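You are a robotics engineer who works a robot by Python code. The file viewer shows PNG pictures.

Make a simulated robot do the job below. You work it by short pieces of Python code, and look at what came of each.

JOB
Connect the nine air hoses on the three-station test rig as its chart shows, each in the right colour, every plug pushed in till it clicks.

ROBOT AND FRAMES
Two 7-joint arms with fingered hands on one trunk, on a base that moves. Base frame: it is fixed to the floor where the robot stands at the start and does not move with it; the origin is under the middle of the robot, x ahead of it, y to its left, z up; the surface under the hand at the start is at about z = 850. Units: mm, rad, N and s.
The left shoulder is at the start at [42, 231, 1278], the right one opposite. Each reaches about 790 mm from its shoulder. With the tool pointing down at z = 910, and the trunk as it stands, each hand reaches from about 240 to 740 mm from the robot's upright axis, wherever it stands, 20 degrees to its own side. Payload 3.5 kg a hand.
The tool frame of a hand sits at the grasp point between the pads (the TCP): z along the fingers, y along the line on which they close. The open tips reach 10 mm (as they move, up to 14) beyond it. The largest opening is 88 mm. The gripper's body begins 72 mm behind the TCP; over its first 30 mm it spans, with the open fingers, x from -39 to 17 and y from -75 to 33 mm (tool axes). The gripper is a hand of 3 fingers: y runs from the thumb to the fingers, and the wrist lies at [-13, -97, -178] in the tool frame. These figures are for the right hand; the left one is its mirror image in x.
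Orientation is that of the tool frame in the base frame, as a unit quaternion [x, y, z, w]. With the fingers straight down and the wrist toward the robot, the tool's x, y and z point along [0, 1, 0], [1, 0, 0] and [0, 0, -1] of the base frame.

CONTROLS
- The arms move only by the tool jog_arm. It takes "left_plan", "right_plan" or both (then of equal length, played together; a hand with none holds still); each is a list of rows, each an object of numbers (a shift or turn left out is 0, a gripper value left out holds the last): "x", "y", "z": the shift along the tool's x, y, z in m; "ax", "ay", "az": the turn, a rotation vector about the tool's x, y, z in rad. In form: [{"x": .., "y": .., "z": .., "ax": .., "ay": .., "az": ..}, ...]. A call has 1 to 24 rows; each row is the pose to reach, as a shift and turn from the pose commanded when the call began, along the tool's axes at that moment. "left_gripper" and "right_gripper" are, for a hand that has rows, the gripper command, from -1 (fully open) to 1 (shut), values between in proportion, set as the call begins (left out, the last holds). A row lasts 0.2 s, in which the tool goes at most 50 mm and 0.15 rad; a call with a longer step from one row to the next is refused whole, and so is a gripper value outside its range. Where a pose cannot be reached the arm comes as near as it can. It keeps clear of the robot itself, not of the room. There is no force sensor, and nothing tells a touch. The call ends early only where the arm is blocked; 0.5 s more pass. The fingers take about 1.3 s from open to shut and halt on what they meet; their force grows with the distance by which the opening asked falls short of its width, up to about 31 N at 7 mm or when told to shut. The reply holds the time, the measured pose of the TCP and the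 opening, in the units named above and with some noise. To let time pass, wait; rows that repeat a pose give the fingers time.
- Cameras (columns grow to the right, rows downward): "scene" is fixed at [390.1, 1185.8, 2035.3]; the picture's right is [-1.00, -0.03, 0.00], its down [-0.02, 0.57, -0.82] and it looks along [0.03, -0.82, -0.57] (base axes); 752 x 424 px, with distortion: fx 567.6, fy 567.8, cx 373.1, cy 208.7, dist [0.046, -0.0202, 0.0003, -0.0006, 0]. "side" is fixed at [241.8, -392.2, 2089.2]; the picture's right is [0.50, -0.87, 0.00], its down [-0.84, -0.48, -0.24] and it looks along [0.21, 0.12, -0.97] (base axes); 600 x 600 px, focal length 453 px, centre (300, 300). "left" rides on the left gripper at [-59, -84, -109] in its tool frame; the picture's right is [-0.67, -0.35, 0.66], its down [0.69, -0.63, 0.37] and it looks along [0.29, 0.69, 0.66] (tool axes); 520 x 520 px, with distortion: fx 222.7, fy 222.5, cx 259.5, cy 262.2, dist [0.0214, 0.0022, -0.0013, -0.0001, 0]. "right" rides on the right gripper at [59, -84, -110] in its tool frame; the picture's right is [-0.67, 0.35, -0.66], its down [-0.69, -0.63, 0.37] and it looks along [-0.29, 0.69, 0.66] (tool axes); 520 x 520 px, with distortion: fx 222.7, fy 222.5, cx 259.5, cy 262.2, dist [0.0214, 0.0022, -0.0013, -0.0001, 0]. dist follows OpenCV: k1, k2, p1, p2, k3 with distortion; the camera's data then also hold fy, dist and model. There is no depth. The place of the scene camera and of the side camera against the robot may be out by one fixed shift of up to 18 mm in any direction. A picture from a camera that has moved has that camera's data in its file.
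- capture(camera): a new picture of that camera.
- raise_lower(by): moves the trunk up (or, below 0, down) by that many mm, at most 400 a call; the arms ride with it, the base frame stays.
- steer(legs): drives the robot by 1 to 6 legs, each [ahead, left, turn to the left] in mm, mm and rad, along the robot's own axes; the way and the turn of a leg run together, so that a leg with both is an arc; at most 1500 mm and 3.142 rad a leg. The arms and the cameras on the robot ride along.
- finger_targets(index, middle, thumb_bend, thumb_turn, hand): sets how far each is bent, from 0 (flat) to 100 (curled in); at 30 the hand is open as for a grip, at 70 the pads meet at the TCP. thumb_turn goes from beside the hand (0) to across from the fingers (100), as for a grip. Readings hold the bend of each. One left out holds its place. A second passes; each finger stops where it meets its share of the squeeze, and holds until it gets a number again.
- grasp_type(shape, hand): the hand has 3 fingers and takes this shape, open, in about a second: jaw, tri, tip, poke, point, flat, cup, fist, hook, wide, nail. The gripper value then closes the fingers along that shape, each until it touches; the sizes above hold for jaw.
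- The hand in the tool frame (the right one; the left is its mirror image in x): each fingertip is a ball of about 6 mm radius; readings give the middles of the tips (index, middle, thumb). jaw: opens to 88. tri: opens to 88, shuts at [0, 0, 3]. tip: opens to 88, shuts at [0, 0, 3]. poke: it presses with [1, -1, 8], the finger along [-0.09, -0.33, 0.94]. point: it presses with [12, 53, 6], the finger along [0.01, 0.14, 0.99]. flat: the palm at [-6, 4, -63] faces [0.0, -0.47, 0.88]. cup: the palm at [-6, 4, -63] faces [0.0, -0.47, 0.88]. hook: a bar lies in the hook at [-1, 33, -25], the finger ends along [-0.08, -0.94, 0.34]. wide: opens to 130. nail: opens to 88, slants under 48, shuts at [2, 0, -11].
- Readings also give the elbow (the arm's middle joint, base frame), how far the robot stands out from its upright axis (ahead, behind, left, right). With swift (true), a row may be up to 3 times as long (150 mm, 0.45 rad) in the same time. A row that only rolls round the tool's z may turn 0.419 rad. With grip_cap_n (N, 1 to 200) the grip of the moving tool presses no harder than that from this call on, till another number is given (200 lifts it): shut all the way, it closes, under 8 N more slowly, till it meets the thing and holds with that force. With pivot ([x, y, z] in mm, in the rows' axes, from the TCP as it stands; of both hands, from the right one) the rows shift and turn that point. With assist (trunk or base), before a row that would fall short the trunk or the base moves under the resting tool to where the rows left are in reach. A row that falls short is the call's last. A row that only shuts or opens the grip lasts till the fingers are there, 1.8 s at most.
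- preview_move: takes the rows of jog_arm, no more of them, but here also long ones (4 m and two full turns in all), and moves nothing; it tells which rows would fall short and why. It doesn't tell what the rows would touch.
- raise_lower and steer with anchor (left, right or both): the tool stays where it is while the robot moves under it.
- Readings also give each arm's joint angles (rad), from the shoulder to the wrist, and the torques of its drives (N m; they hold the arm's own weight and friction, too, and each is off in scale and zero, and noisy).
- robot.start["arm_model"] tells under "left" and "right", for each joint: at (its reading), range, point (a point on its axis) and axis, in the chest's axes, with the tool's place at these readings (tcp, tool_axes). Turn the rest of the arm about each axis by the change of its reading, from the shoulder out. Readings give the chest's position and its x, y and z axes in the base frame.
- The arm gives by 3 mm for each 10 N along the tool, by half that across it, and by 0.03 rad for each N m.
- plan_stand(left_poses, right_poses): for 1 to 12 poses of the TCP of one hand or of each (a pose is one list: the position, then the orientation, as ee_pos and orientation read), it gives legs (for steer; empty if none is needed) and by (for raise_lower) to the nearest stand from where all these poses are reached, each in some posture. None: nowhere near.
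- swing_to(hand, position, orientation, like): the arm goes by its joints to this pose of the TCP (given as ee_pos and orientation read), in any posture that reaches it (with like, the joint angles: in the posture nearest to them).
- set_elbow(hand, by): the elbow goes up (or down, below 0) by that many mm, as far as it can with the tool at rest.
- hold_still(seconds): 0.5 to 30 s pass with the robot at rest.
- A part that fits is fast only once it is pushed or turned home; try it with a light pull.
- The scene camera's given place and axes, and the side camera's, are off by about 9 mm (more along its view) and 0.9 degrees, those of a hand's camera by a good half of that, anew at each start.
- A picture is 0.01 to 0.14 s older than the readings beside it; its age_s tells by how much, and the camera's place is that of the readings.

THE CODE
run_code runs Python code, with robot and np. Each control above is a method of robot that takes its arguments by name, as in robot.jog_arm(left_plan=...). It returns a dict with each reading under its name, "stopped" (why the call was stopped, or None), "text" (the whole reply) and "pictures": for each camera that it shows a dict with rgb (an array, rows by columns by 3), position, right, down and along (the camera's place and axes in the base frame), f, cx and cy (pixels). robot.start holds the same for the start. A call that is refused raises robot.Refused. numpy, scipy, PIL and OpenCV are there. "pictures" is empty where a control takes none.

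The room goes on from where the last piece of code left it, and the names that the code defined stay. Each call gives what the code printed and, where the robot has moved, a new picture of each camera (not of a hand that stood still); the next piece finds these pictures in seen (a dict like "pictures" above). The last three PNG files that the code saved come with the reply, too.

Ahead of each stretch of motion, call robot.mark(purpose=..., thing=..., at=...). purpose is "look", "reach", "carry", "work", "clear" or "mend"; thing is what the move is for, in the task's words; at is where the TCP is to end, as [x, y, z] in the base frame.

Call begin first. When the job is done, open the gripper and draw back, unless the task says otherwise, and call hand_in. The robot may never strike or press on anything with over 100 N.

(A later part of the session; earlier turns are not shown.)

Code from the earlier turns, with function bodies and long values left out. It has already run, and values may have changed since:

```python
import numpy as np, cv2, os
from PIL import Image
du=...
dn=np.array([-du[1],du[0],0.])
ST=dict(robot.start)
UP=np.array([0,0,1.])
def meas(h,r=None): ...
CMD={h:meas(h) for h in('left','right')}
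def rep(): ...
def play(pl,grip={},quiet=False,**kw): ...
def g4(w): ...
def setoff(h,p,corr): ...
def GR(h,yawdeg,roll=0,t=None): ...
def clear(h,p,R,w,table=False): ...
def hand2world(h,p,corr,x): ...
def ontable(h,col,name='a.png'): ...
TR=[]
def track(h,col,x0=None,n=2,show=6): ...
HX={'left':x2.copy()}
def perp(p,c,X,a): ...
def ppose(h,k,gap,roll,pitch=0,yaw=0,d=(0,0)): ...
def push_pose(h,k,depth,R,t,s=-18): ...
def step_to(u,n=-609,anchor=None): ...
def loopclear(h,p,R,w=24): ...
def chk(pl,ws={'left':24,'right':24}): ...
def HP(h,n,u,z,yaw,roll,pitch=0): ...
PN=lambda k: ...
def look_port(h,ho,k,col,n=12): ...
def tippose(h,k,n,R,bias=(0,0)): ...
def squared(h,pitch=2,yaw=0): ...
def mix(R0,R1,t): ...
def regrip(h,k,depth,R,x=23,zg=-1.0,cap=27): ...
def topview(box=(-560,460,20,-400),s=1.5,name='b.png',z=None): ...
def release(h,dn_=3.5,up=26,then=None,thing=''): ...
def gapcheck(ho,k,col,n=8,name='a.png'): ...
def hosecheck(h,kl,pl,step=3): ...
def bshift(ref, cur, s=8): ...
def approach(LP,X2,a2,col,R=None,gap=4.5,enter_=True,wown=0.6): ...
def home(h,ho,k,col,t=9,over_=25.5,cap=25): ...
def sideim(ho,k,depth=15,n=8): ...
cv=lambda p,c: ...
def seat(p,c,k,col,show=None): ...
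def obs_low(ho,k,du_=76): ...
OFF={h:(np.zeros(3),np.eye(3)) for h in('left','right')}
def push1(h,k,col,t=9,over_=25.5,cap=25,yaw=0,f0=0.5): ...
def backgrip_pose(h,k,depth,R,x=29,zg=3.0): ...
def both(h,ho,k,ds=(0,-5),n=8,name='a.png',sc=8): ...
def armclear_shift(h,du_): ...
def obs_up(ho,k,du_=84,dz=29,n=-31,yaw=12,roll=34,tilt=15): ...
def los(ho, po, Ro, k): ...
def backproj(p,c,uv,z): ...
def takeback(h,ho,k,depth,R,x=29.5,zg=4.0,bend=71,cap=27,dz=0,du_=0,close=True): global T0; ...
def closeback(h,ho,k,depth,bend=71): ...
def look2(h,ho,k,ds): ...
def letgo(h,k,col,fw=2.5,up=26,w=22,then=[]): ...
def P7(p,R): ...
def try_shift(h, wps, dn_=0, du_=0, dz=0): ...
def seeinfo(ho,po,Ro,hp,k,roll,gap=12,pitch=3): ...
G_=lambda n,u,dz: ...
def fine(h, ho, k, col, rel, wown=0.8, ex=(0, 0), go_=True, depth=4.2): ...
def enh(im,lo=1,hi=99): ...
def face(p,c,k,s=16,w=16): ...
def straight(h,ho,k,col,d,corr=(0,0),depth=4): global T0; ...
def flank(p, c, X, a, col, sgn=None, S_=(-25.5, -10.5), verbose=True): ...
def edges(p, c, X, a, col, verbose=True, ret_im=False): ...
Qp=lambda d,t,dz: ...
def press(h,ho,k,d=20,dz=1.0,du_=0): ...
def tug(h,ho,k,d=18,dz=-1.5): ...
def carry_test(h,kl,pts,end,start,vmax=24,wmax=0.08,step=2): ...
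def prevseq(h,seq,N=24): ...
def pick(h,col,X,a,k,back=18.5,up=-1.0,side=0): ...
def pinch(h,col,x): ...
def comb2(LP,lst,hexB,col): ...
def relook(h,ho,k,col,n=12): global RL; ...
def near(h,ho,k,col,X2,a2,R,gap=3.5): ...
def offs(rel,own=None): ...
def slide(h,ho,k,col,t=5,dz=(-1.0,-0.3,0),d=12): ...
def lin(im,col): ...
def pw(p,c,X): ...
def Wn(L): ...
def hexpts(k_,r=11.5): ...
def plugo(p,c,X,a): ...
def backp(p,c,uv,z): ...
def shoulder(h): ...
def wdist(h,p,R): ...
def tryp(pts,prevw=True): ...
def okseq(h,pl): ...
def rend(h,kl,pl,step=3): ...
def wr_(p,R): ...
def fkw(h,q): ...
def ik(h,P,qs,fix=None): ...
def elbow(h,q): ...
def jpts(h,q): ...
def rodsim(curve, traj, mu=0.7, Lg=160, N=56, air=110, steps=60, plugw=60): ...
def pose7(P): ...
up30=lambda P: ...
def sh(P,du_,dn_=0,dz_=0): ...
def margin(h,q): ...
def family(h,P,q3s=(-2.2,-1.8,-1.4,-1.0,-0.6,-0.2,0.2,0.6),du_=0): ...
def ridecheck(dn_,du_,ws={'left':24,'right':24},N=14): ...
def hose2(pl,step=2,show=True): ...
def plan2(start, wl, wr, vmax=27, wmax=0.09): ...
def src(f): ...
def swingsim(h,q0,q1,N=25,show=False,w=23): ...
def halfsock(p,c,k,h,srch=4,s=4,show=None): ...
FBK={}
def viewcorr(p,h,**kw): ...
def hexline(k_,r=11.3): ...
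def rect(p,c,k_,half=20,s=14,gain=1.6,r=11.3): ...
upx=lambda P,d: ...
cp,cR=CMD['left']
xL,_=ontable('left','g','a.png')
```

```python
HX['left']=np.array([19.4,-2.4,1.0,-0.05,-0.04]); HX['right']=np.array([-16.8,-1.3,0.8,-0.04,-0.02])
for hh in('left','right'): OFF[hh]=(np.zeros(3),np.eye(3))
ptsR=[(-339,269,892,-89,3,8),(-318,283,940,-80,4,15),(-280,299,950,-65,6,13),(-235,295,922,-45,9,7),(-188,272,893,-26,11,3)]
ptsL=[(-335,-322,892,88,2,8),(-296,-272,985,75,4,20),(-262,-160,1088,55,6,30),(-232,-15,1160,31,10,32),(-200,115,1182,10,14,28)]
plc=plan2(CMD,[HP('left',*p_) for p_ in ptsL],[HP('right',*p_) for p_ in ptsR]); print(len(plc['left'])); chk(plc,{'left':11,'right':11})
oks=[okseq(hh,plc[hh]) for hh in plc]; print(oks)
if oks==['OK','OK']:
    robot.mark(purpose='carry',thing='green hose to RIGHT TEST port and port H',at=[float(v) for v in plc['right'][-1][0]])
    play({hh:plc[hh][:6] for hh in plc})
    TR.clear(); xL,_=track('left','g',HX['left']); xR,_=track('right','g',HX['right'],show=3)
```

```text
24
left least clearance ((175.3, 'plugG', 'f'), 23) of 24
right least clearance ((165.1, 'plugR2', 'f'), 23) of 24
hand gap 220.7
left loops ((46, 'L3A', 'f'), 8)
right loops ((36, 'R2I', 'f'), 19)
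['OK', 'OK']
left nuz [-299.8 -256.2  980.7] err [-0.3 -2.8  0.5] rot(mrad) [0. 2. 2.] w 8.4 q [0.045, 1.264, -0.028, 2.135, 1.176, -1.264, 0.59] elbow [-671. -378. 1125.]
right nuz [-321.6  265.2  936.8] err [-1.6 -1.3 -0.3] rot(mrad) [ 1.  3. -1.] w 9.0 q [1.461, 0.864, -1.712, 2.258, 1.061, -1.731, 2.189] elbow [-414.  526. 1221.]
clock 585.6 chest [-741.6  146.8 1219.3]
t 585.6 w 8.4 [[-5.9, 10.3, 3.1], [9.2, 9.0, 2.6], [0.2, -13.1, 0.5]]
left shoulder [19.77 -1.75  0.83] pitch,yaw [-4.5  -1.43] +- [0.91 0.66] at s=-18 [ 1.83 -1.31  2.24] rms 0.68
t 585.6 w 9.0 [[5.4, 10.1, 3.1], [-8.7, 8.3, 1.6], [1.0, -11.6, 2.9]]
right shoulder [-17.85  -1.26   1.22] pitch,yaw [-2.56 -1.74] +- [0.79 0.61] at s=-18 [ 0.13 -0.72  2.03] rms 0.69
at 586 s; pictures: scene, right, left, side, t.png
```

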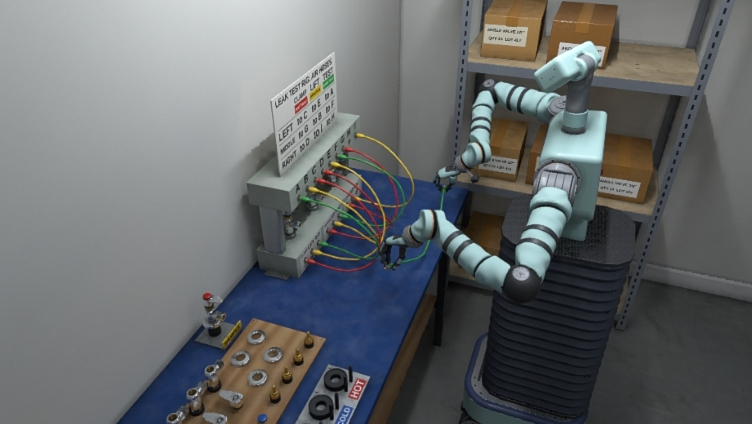

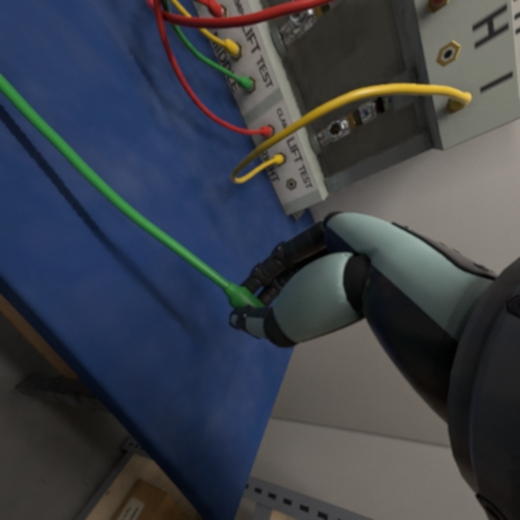

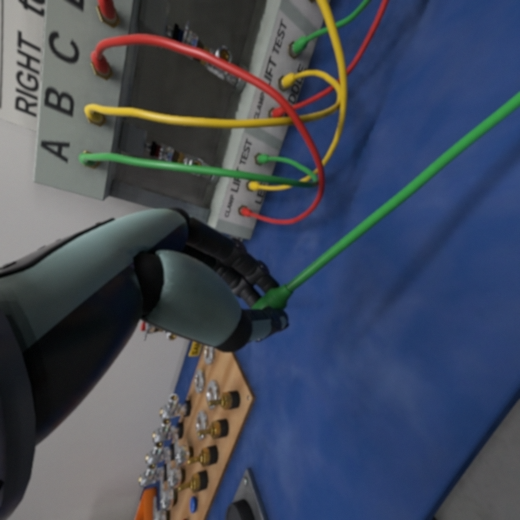

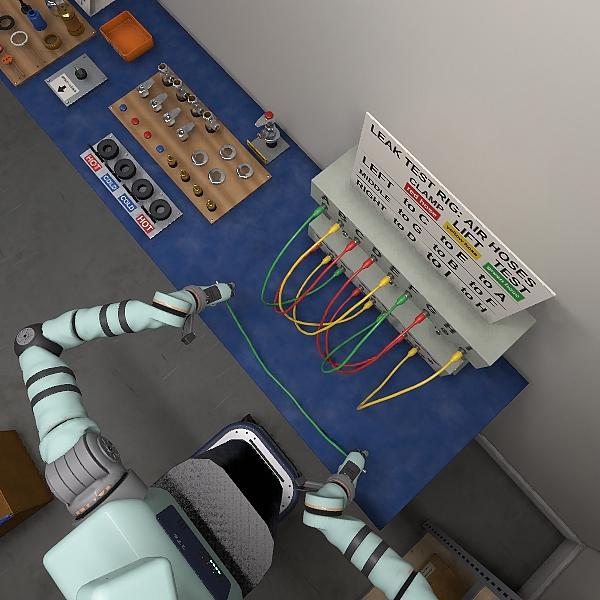

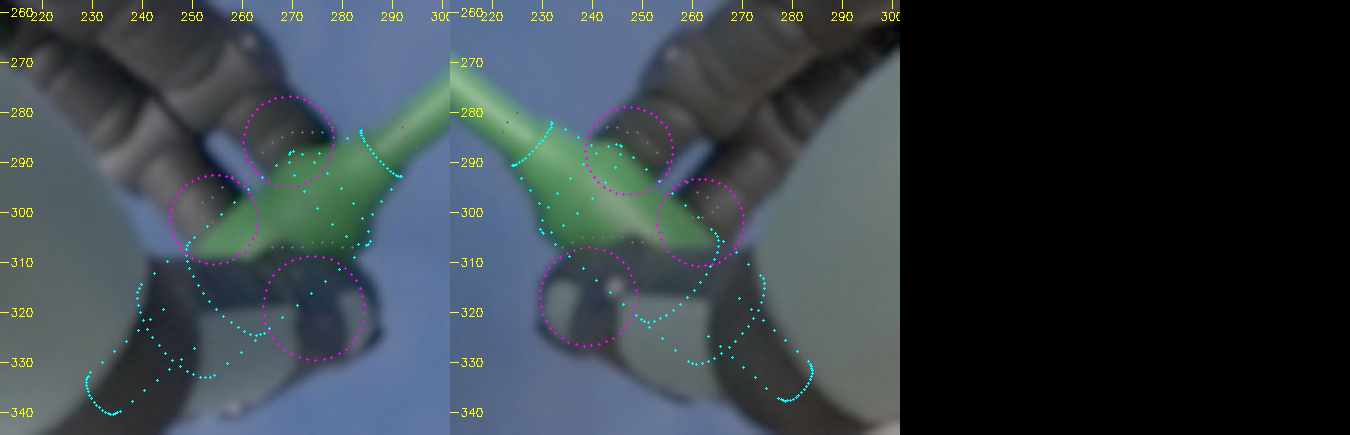

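```python
play({hh:plc[hh][6:] for hh in plc})
xL,_=track('left','g',xL); xR,_=track('right','g',xR,show=6)
ridecheck(122,-4,{'left':11,'right':11})
```

```text
left nuz [-217.8  119.1 1175.7] err [-0.  -0.2  0.8] rot(mrad) [ 1.  2. -1.] w 9.1 q [1.189, 0.705, -0.522, 1.803, 1.77, -1.463, -0.099] elbow [-418. -210. 1158.]
right nuz [-203.2  263.2  894.1] err [-0.4 -0.8  0.4] rot(mrad) [-4. -2. -1.] w 9.0 q [1.646, 0.824, -2.182, 1.494, 0.532, 0.288, 0.949] elbow [-409.  506. 1258.]
clock 590.6 chest [-740.   148.1 1218.1]
t 590.6 w 9.1 [[-5.9, 10.3, 3.1], [9.2, 9.0, 2.6], [-1.3, -13.0, 2.2]]
left shoulder [19.89 -1.47  0.76] pitch,yaw [-6.44 -0.95] +- [0.9  0.65] at s=-18 [ 2.01 -1.17  2.78] rms 1.06
t 590.6 w 9.0 [[5.6, 8.4, 3.0], [-9.1, 9.1, 1.3], [0.2, -12.0, 2.9]]
right shoulder [-17.07  -1.11  -1.27] pitch,yaw [-5.82  0.67] +- [0.9  0.67] at s=-18 [ 0.83 -1.32  0.55] rms 0.78
left loops (49, 'M1G', 't') rig (66.7, 'plugG', 'f') arm 98
right loops (40, 'R2I', 'f') rig (31.1, 'table', 't') arm 112
at 591 s; pictures: scene, right, left, side, t.png
```

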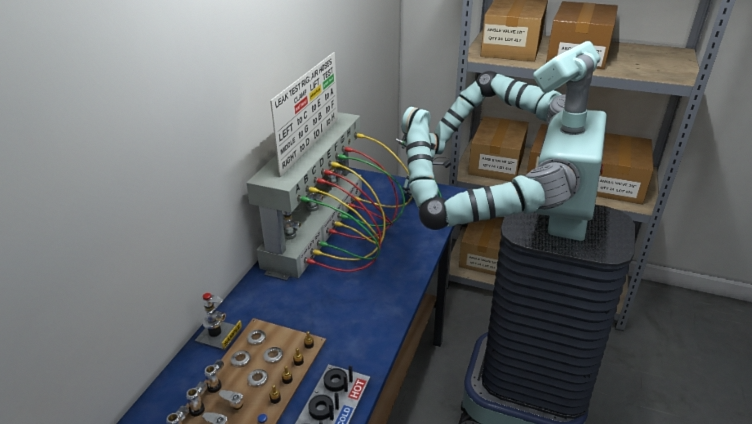

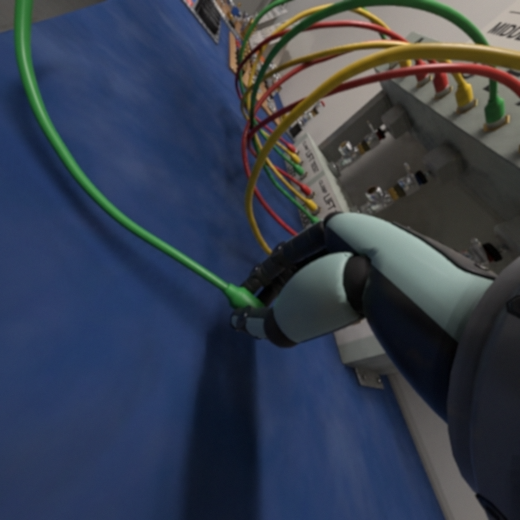

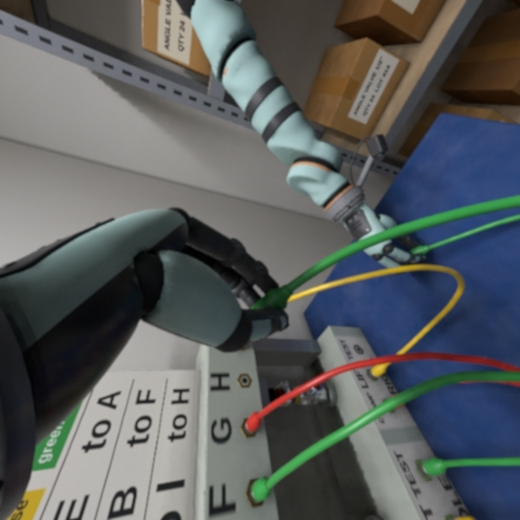

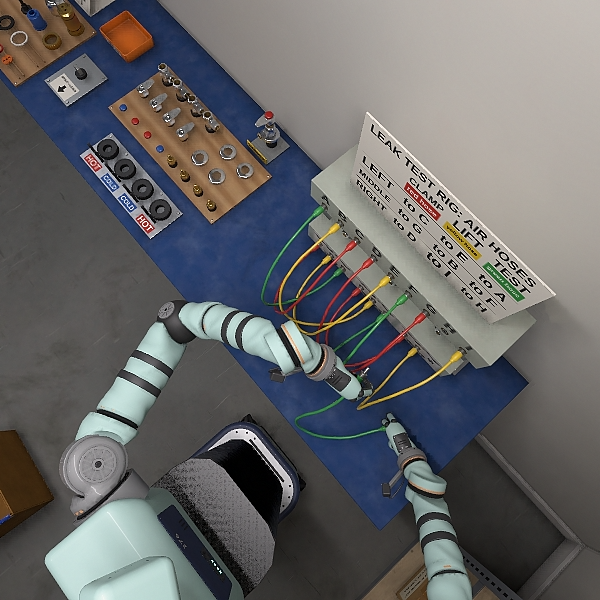

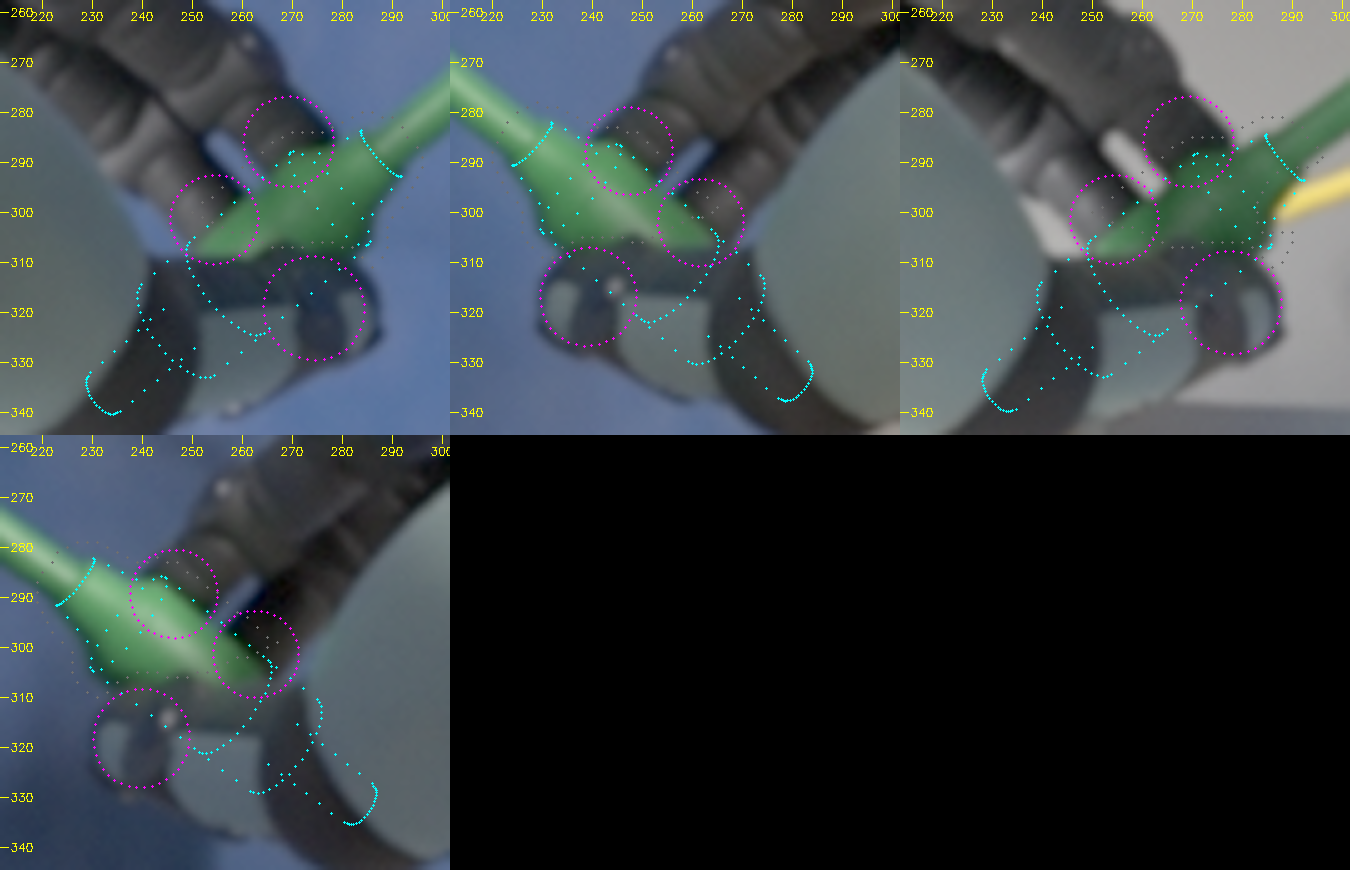

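```python
robot.mark(purpose='carry',thing='green hose to RIGHT TEST port and port H',at=[float(v) for v in meas('right')[0]+121*dn])
step_to(147,n=-612)
xL,_=track('left','g',xL); xR,_=track('right','g',xR,show=3); rep()
HX['left']=np.array([19.6,-1.9,0.3,-0.085,-0.03]); HX['right']=np.array([-17.2,-1.4,-0.3,-0.06,0.0])
for pt in[(-32,105,1177,-3,13,20),(-32,130,1177,-3,13,20),(-32,150,1177,-3,13,20),(-32,165,1177,-3,13,20),(-32,165,1177,-3,22,20),(-32,150,1177,-10,22,20),(-32,165,1177,0,5,20),(-32,130,1177,-8,24,20)]:
    P_=HP('left',*pt); s=seeinfo('left',*P_,'right','R3',14); print(pt,s['cam'],s['d'],s['px'],s['occ'],s['sin'],s['clr'],s['loop'],s['los'],round(wdist('left',*P_)))
```

```text
base [-611.5  151.2    0. ] -0.0029 L [ -95.  118. 1175.] R [-78. 261. 892.]
t 592.9 w 8.6 [[-5.9, 10.3, 3.1], [9.1, 8.5, 2.7], [-1.3, -13.0, 2.2]]
left shoulder [20.36 -2.21  0.39] pitch,yaw [-7.53 -2.66] +- [0.87 0.69] at s=-18 [ 2.53 -1.37  2.75] rms 1.03
t 592.9 w 8.9 [[5.6, 8.4, 3.0], [-9.1, 9.1, 1.3], [0.2, -12.0, 2.9]]
right shoulder [-16.92  -1.2   -0.34] pitch,yaw [-3.96  0.09] +- [1.01 0.67] at s=-18 [ 1.04 -1.22  0.91] rms 0.8
left nuz [ -95.1  117.7 1175.1] err [0. 0. 0.] rot(mrad) [0. 0. 0.] w 8.6 q [1.189, 0.707, -0.522, 1.805, 1.77, -1.463, -0.098] elbow [-296. -215. 1160.]
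right nuz [-77.8 261.  891.5] err [0. 0. 0.] rot(mrad) [0. 0. 0.] w 8.9 q [1.641, 0.826, -2.176, 1.492, 0.529, 0.295, 0.942] elbow [-286.  506. 1257.]
clock 592.9 chest [-615.1  149.3 1218.2]
(-32, 105, 1177, -3, 13, 20) [-117.   -3. 1241.] 430 [386. 313.] [13.4  2.8 -1.1 -3.7  3.5 14. ] 0.99 (36.1, 'plugG', 't') (41, 'M1G', 't') (12.3, 'M3F') 524
(-32, 130, 1177, -3, 13, 20) [-117.   22. 1241.] 418 [398. 323.] [12.   1.9 -2.3 -5.6  3.1 13.9] 0.98 (33.4, 'plugG', 't') (36, 'M1G', 't') (12.5, 'M1G') 528
(-32, 150, 1177, -3, 13, 20) [-117.   42. 1241.] 409 [408. 333.] [10.8  0.8 -3.  -7.1  3.  13.8] 0.97 (36.6, 'plugG', 't') (41, 'M1G', 't') (1.8, 'M1G') 531
(-32, 165, 1177, -3, 13, 20) [-117.   57. 1241.] 403 [417. 341.] [ 9.8  0.1 -3.9 -7.3  3.  13.9] 0.97 (38.8, 'beam', 'f') (50, 'M1G', 't') (-0.2, 'M1G') 534
(-32, 165, 1177, -3, 22, 20) [-111.   44. 1224.] 392 [446. 370.] [11.3  1.3 -2.6 -6.5  2.6 13.4] 0.98 (39.8, 'beam', 'f') (48, 'M1G', 't') (4.9, 'M1G') 535
(-32, 150, 1177, -10, 22, 20) [ -95.   21. 1224.] 400 [434. 367.] [14.4  3.8 -0.4 -4.   1.7 12.2] 0.99 (33.4, 'plugG', 't') (39, 'M1G', 't') (19.8, 'M1G') 551
(-32, 165, 1177, 0, 5, 20) [-127.   75. 1253.] 410 [395. 316.] [ 7.2 -1.9 -5.5 -6.4  4.  14.8] 0.95 (36.9, 'beam', 'f') (51, 'R2I', 'f') (14.5, 'M1G') 532
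(-32, 130, 1177, -8, 24, 20) [ -98.    1. 1220.] 408 [428. 362.] [15.   4.3  0.4 -2.6  2.4 12.8] 0.99 (30.0, 'plugG', 't') (33, 'M1G', 't') (6.2, 'M3F') 544
at 593 s; pictures: scene, right, left, side, t.png
```

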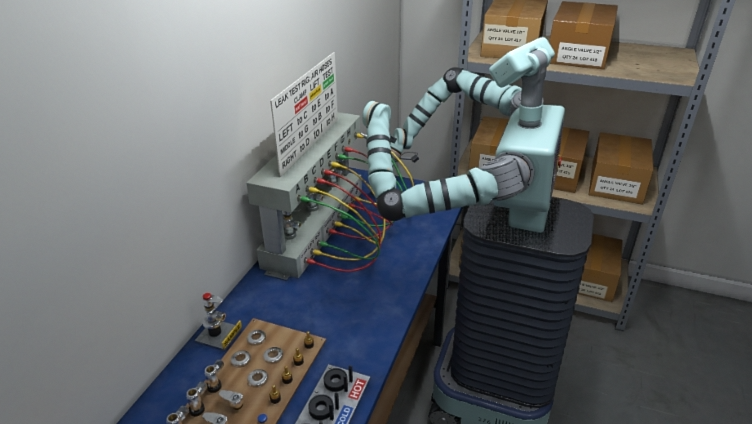

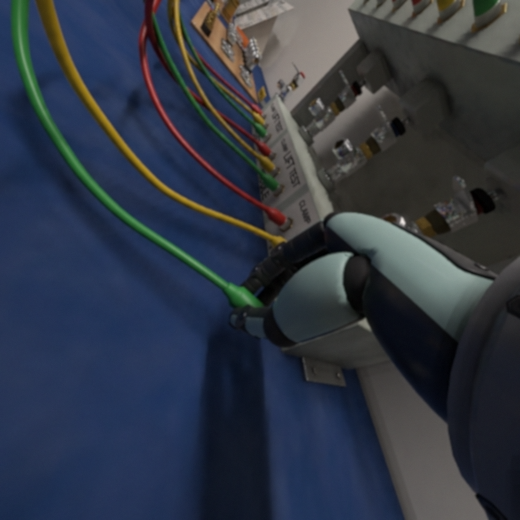

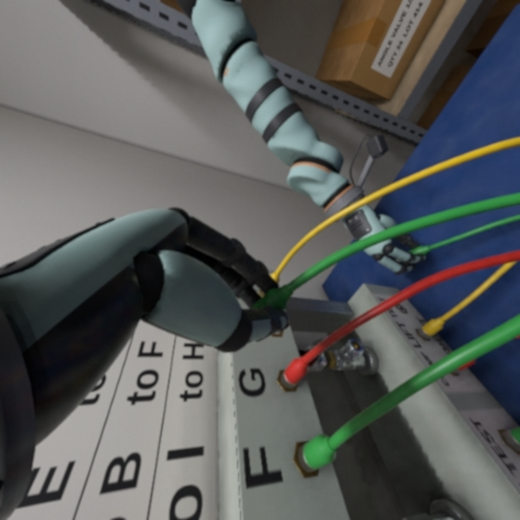

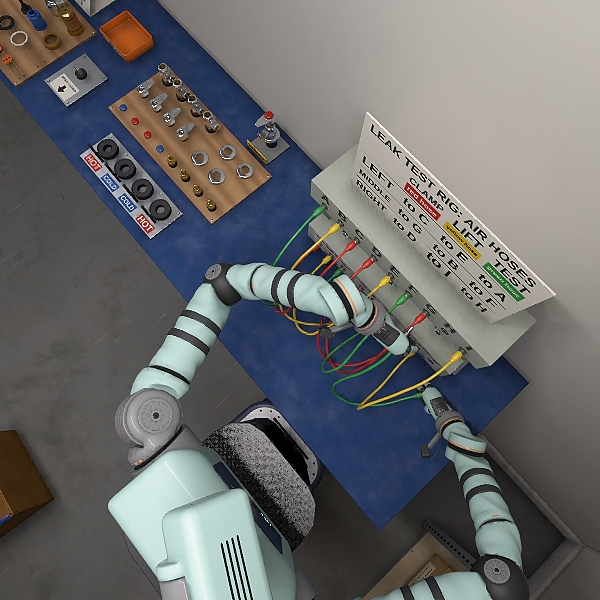

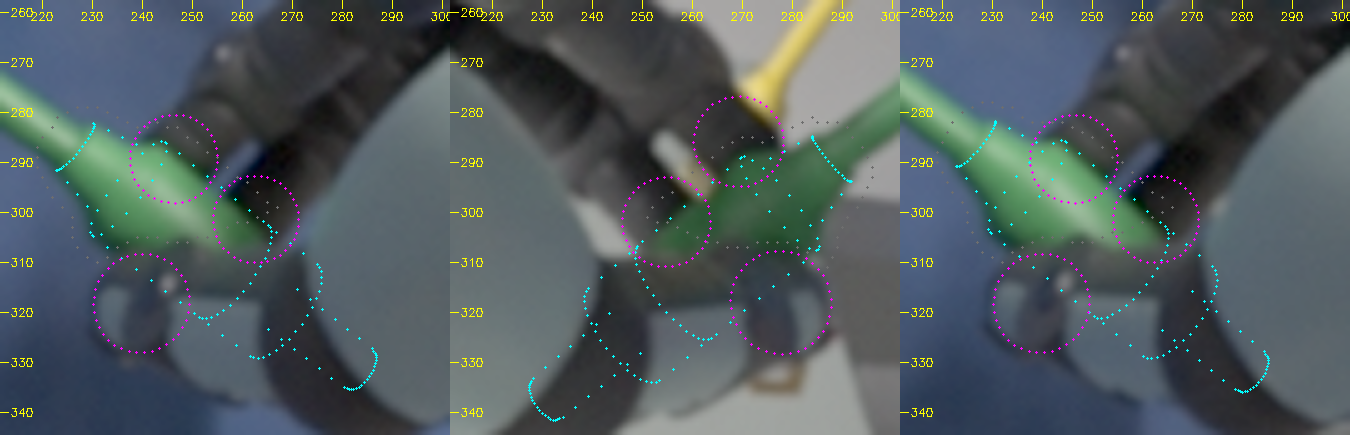

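```python
res=[]
for n_ in(-32,-24):
 for u_ in(90,110,130,150,165):
  for yw in(-8,-16):
   for rl in(10,20,28):
    for pt in(14,20):
     P_=HP('left',n_,u_,1180,yw,rl,pt); s=seeinfo('left',*P_,'right','R3',20,pitch=4)
     if s['los'][0]>6 and s['clr'][0]>18 and s['loop'][0]>20 and s['px'].max()<470: res.append((float(s['occ'][2]),(n_,u_,1180,yw,rl,pt),s['cam'],s['d'],s['px'],s['occ'],s['clr'][0],s['los'],round(wdist('left',*P_))))
res.sort(key=lambda x:-x[0])
for r_ in res[:14]: print(r_)
for rl in(14,20):
    P_=ppose('right','R3',-8,rl,4); print(rl,clear('right',*P_,11,True)[:3],loopclear('right',*P_,22)[0],round(wdist('right',*P_)))
```

```text
(6.4, (-24, 90, 1180, -16, 28, 20), array([ -68.,  -51., 1216.]), 429, array([417., 364.]), array([21.8, 11. ,  6.4,  1.8,  0.6, 11.8]), 18.7, (17.3, 'L2E'), 576)
(6.1, (-24, 110, 1180, -16, 28, 20), array([ -68.,  -31., 1216.]), 416, array([429., 372.]), array([21.1, 10.6,  6.1,  1.5,  0.5, 11.7]), 18.7, (8.7, 'M3F'), 577)
(5.9, (-32, 90, 1180, -16, 28, 20), array([ -76.,  -51., 1216.]), 430, array([415., 368.]), array([21.2, 10.5,  5.9,  1.4,  0.9, 12.2]), 26.7, (17.5, 'L2E'), 568)
(5.8, (-24, 90, 1180, -16, 20, 20), array([ -76.,  -43., 1231.]), 437, array([394., 338.]), array([20.7, 10.3,  5.8,  1.2,  0.9, 12.1]), 27.9, (9.0, 'M3F'), 568)
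(5.6, (-32, 110, 1180, -16, 28, 20), array([ -76.,  -31., 1216.]), 417, array([427., 377.]), array([20.4, 10.1,  5.6,  1.1,  0.9, 12.1]), 26.7, (8.5, 'M3F'), 569)
(5.4, (-24, 90, 1180, -8, 28, 14), array([ -83.,  -43., 1224.]), 432, array([407., 366.]), array([20.2,  9.8,  5.4,  0.8,  1.3, 12.5]), 30.8, (11.1, 'M3F'), 565)
(5.3, (-32, 90, 1180, -16, 20, 20), array([ -84.,  -43., 1231.]), 438, array([392., 342.]), array([20. ,  9.7,  5.3,  0.8,  1.3, 12.5]), 34.1, (8.2, 'M3F'), 560)
(5.2, (-24, 90, 1180, -8, 28, 20), array([ -87.,  -43., 1216.]), 427, array([422., 352.]), array([20. ,  9.6,  5.2,  0.7,  1.5, 12.8]), 30.6, (14.6, 'M3F'), 553)
(5.2, (-24, 150, 1180, -16, 28, 20), array([ -68.,    9., 1216.]), 394, array([460., 391.]), array([19.7,  8.9,  5.2,  0.9,  0.3, 10.7]), 18.7, (8.5, 'M3F'), 580)
(4.9, (-32, 90, 1180, -8, 28, 14), array([ -91.,  -43., 1224.]), 434, array([403., 370.]), array([19.5,  9.3,  4.9,  0.4,  1.6, 12.9]), 35.4, (10.6, 'M3F'), 557)
(4.9, (-24, 130, 1180, -16, 20, 20), array([ -76.,   -3., 1231.]), 414, array([417., 352.]), array([19.3,  8.6,  4.9,  0.6,  0.7, 11.4]), 27.9, (7.3, 'M3F'), 571)
(4.7, (-32, 90, 1180, -8, 28, 20), array([ -95.,  -43., 1216.]), 428, array([419., 357.]), array([19.3,  9.1,  4.7,  0.2,  1.8, 13.2]), 33.5, (14.2, 'M3F'), 545)
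(4.6, (-32, 150, 1180, -16, 28, 20), array([ -76.,    9., 1216.]), 395, array([457., 397.]), array([18.9,  8.3,  4.6,  0.4,  0.7, 11.3]), 26.7, (8.7, 'M3F'), 573)
(4.4, (-32, 130, 1180, -16, 20, 14), array([ -78.,   -1., 1240.]), 421, array([398., 371.]), array([19. ,  8.2,  4.4,  0.4,  0.8, 11.4]), 25.4, (11.6, 'M3F'), 577)
14 [(4.4, 'base', 'f'), (19.2, 'plugR2', 'f'), (21.5, 'table', 't')] (21, 'R2I', 'f') 595
20 [(4.6, 'base', 'f'), (20.6, 'table', 't'), (20.9, 'plugR2', 'f')] (22, 'R2I', 'f') 600
at 593 s; pictures: none, as the robot has not moved
```

```python
h,ho,k,col='right','left','R3','g'
OB=HP('left',-26,92,1181,-8,27,21); print(seeinfo('left',*OB,'right','R3',17,pitch=4))
wr=[HP('right',-44,238,890,-8,15,4),ppose('right','R3',12,17,4)]; wl=[HP('left',-50,102,1182,0,21,25),OB]
pa=plan2(CMD,wl,wr,vmax=14,wmax=0.08); print(len(pa['left'])); chk(pa,{'left':11,'right':11}); Q=hose2(pa); print(okseq('left',pa['left']),okseq('right',pa['right']+[ppose('right','R3',-4,17,3),push_pose('right','R3',20,GR('right',0,15,10),0)]))
```

```text
{'cam': array([ -90.,  -41., 1217.]), 'd': 427, 'px': array([422., 349.]), 'occ': array([18.7,  8.4,  4.4,  0.1,  1.6, 12.9]), 'sin': 1.0, 'clr': (32.7, 'beam', 't'), 'loop': (40, 'M3F', 't'), 'los': (12.1, 'M3F')}
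9
left least clearance ((34.1, 'beam', 'f'), 8) of 9
right least clearance ((20.0, 'plugR2', 'f'), 8) of 9
hand gap 221.8
left loops ((44, 'M1G', 't'), 3)
right loops ((26, 'R2I', 'f'), 8)
0 [ -75  113 1183] [-61 266 892] span 307 apex -272 zmin 875 z over green 999 1000/R l 4.5 v -2.1 r 4.5 v -4.5 (np.float64(23.0), 'R2I')
2 [ -63  107 1182] [-53 251 891] span 307 apex -267 zmin 877 z over green 999 1000/R l 4.0 v -2.5 r 4.0 v -3.8 (np.float64(19.0), 'R2I')
4 [ -50  102 1182] [-44 238 890] span 308 apex -257 zmin 878 z over green 999 1000/R l 3.8 v -3.0 r 3.7 v -3.1 (np.float64(14.0), 'R2I')
6 [ -35   96 1181] [-33 225 887] span 311 apex -244 zmin 878 z over green 999 1000/R l 4.2 v -3.8 r 3.8 v -2.3 (np.float64(7.0), 'R2I')
8 [ -26   92 1181] [-27 218 885] span 313 apex -236 zmin 877 z over green 999 1000/R l 4.6 v -4.2 r 4.0 v -1.8 (np.float64(4.0), 'R2I')
8 [ -26   92 1181] [-27 218 885] span 313 apex -236 zmin 877 z over green 999 1000/R l 4.6 v -4.2 r 4.0 v -1.8 (np.float64(4.0), 'R2I')
OK OK
at 593 s; pictures: scene, side
```

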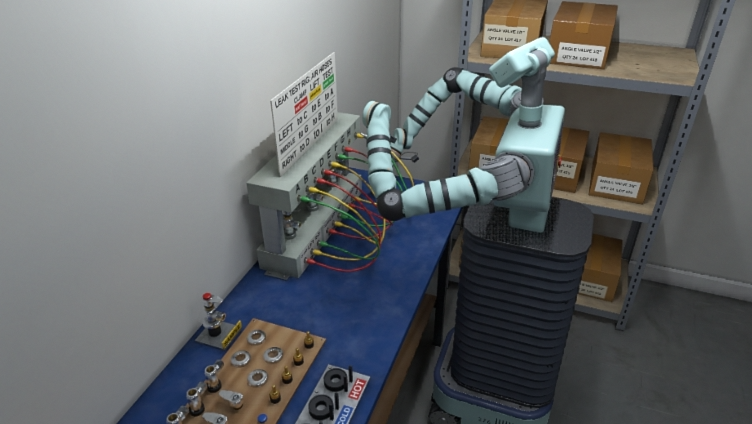

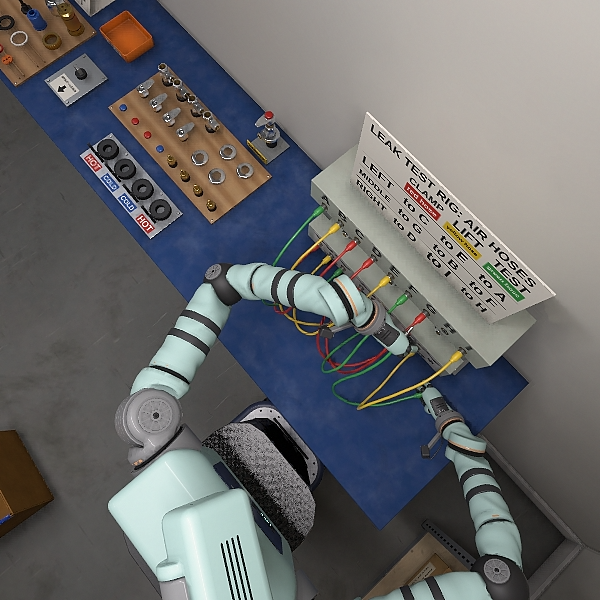

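```python
robot.mark(purpose='carry',thing='green hose plug to port '+PN(k),at=[float(v) for v in pa['right'][-1][0]])
play(pa)
LP=look_port(h,ho,k,col,n=18); print(ST['left_fingertips'],ST['right_fingertips'])
p=LP['S']['right']; Image.fromarray(np.hstack([rect(p,LP['c'],'R3',gain=1.5),rect(LP['S']['left'],LP['co'],'H',gain=1.5)])).save('b.png')
```

```text
left nuz [ -44.6   90.8 1177.4] err [0.4 1.2 1.2] rot(mrad) [-1.  6.  3.] w 8.6 q [1.267, 0.572, -0.393, 1.131, 2.433, -1.765, -0.716] elbow [-275. -175. 1168.]
right nuz [-45.  215.8 886.9] err [-0.8 -1.1  1.7] rot(mrad) [ 1. -0. -1.] w 8.5 q [1.534, 0.496, -2.211, 0.82, 0.093, 1.089, 0.815] elbow [-260.  424. 1197.]
clock 595.3 chest [-615.7  149.2 1217.3]
no sockets
left sock {'R3': 0.92} shift [ 0.17 -0.21 -0.12] [-0.65  0.36  0.31] res 0.1
right actual [-45.22 216.3  886.73] off [-1.03 -0.57  1.55] [ 0.49  1.66 -1.09]
tip [-13.04 217.46 887.92] port [218.  886.3] axis [0.1 4.1]
right shoulder [-16.59  -1.33  -0.52] pitch,yaw [-3.41 -0.  ] +- [0.49 0.17] at s=-18 [ 1.38 -1.33  0.55] rms 0.91
own-perp change at tip -0.2 e [ 0.06  0.61 -0.79] cross e [-0.04  0.79  0.61]
[[-5.5, 7.9, 2.7], [9.1, 8.5, 2.7], [-1.3, -13.0, 2.2]] [[5.6, 8.4, 3.0], [-8.6, 9.7, 1.8], [1.0, -12.1, 2.2]]
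at 595 s; pictures: scene, right, left, side, a.png, b.png
```

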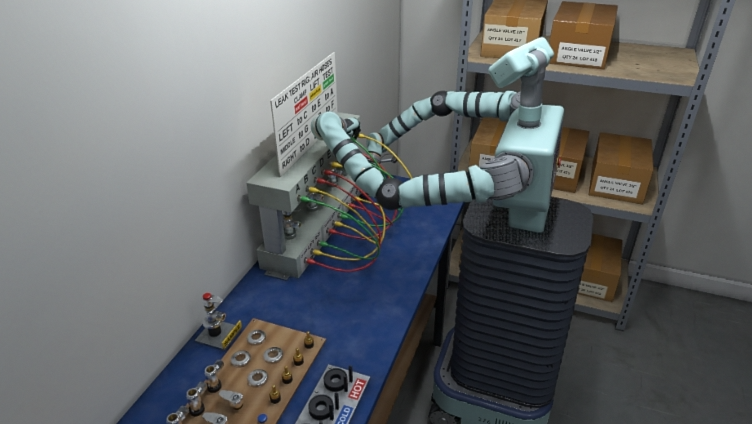

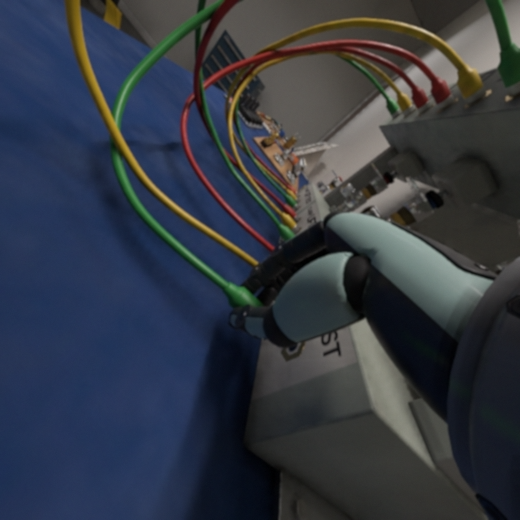

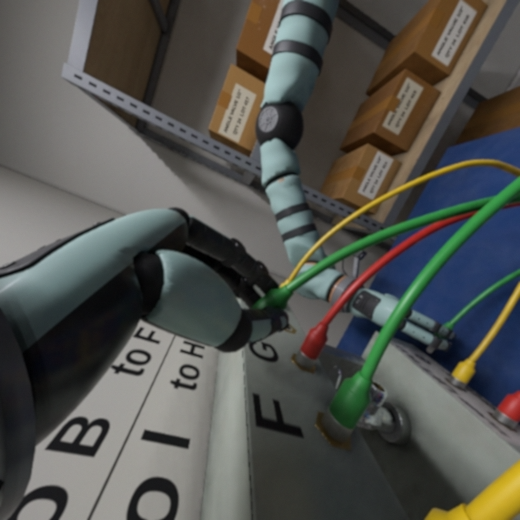

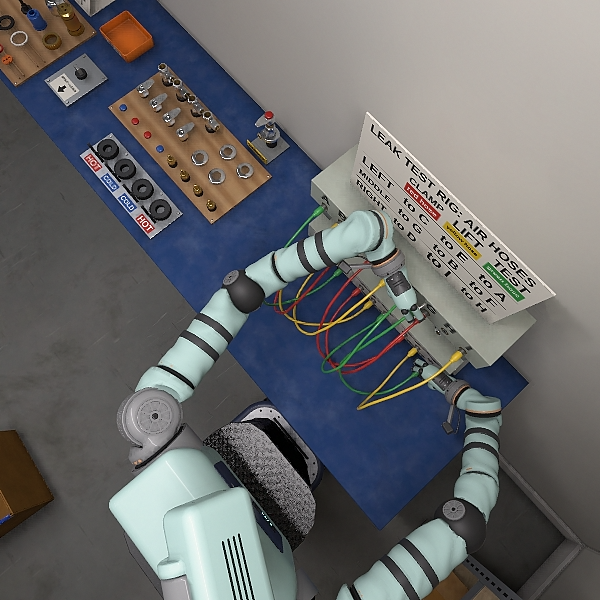

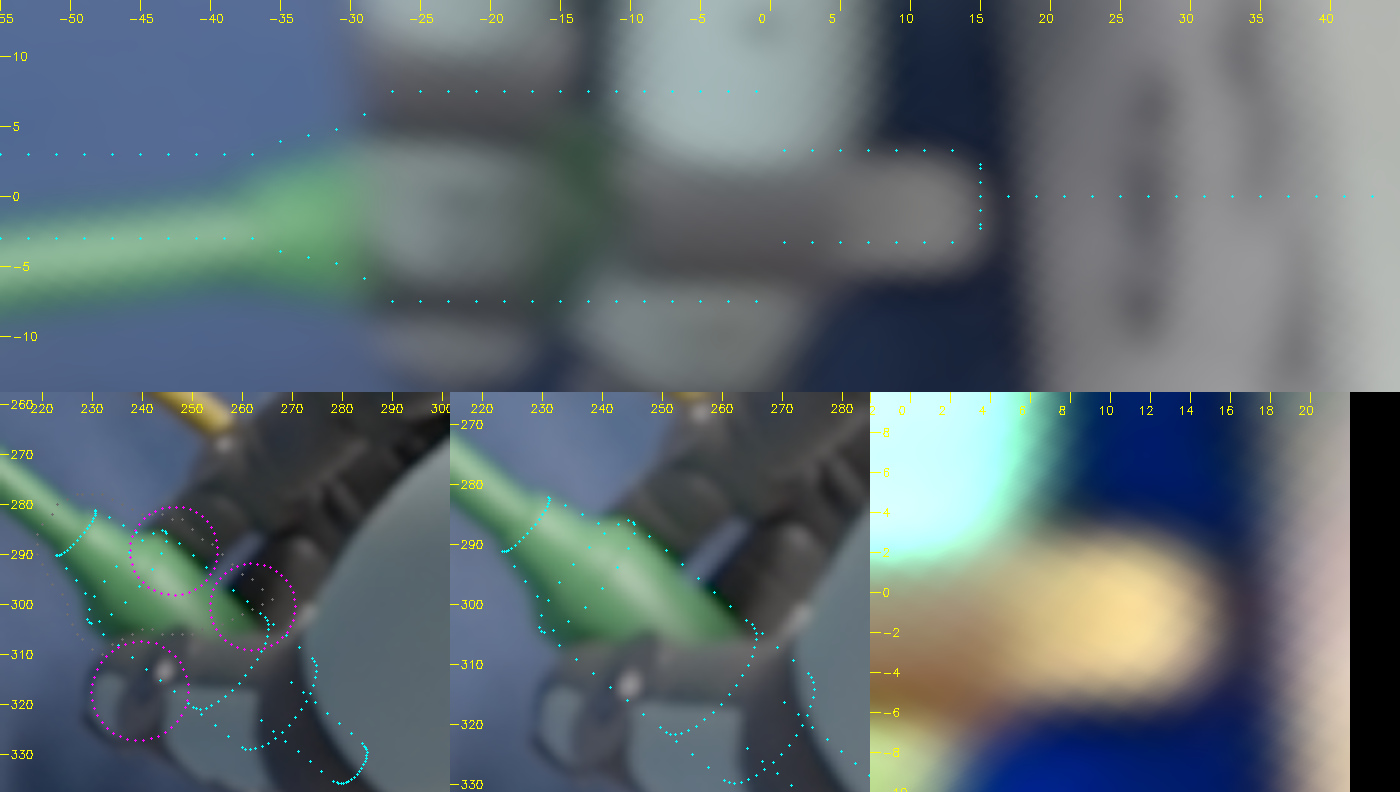

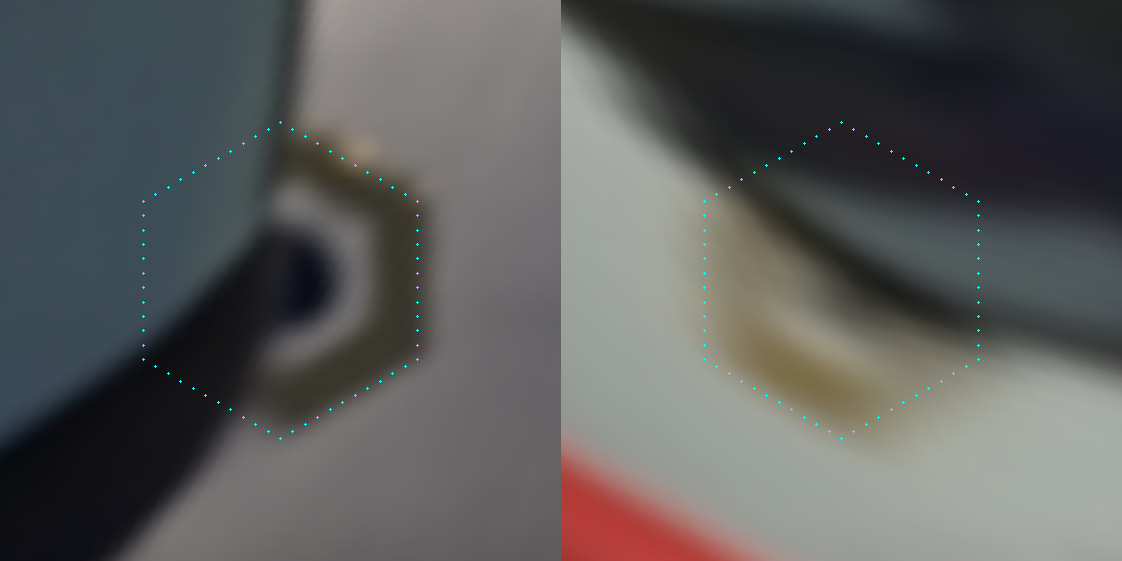

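```python
FBK['right']=0.4*dn-0.9*du-0.4*UP
c,_=viewcorr(p,'right'); LP['c']=c; setoff(h,p,c)
X_,a_=LP['X'],LP['a']; e_=perp(LP['S'][ho],LP['co'],X_,a_); dB=-(FBK['right']@e_); print('B shift',dB)
LP['X'],LP['a']=hand2world(h,p,c,HX[h])
X2,a2=comb2(LP,[(-33,-2.1+dB),(11,-1.4+dB)],-1.1+dB,col)
near(h,ho,k,col,X2,a2,squared(h,3,0))
Image.fromarray(rect(RL['S']['right'],RL['c'],'R3',gain=1.7)).save('t.png')
```

```text
no sockets
right actual [-44.82 215.4  886.33] off [-0.63 -1.47  1.15] [ 0.49  1.66 -1.09]
B shift 0.9746867024726026
socket predicted -0.14 seen -0.1253132975273975
relief mid [0.15 0.19 0.25 0.31 0.39] half [3.5 3.7 3.9 4.  4.2] flank [ 0.01  0.03  0.04  0.05  0.03 -0.07 -0.17 -0.17 -0.07  0.06  0.11  0.09  0.09  0.1   0.19] w [1. 1. 1. 1. 1. 1. 1. 1. 1. 1. 1. 1. 1. 1. 1.]
  flank only: slope 0.5 tip 0.33 | all: slope -0.4 at -20 0.06 tip -0.19 (toward fingers)
HX [-16.81  -2.29   1.13] [-2.5 -2.9] tip [-12.99 217.65 885.43] axis [2.6 2.3]
[(3.4, 'base', 'f'), (21.1, 'plugR2', 'f'), (38.1, 'colR', 'w')]
no sockets
no sockets
right actual [-34.54 218.88 885.28] off [ 0.24  0.24 -0.42] [-1.47  1.33 -5.02]
right shoulder [-16.77  -2.19  -1.99] pitch,yaw [-8.16 -2.85] +- [0.48 0.17] at s=-18 [ 1.03 -1.3   0.56] rms 0.94
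relief mid [-0.04  0.06  0.14  0.19  0.3 ] half [3.4 3.7 3.8 4.  4.1] flank [-0.03  0.02  0.06  0.07  0.06 -0.   -0.08 -0.09  0.01  0.12  0.18  0.21  0.21  0.21  0.29] w [1. 1. 1. 1. 1. 1. 1. 1. 1. 1. 1. 1. 1. 1. 1.]
  flank only: slope 1.1 tip 0.71 | all: slope 0.3 at -20 0.09 tip 0.24 (toward fingers)
model tip [ -2.51 219.84 884.75] axis [0.2 3. ] model cross 0.5 toward fingers: edges -1.96 colour fit 0.43 e_f [-0.04 -0.6   0.8 ] e_cross [-0.03  0.79  0.61] []
at 597 s; pictures: scene, right, side, b.png, a.png, t.png
```

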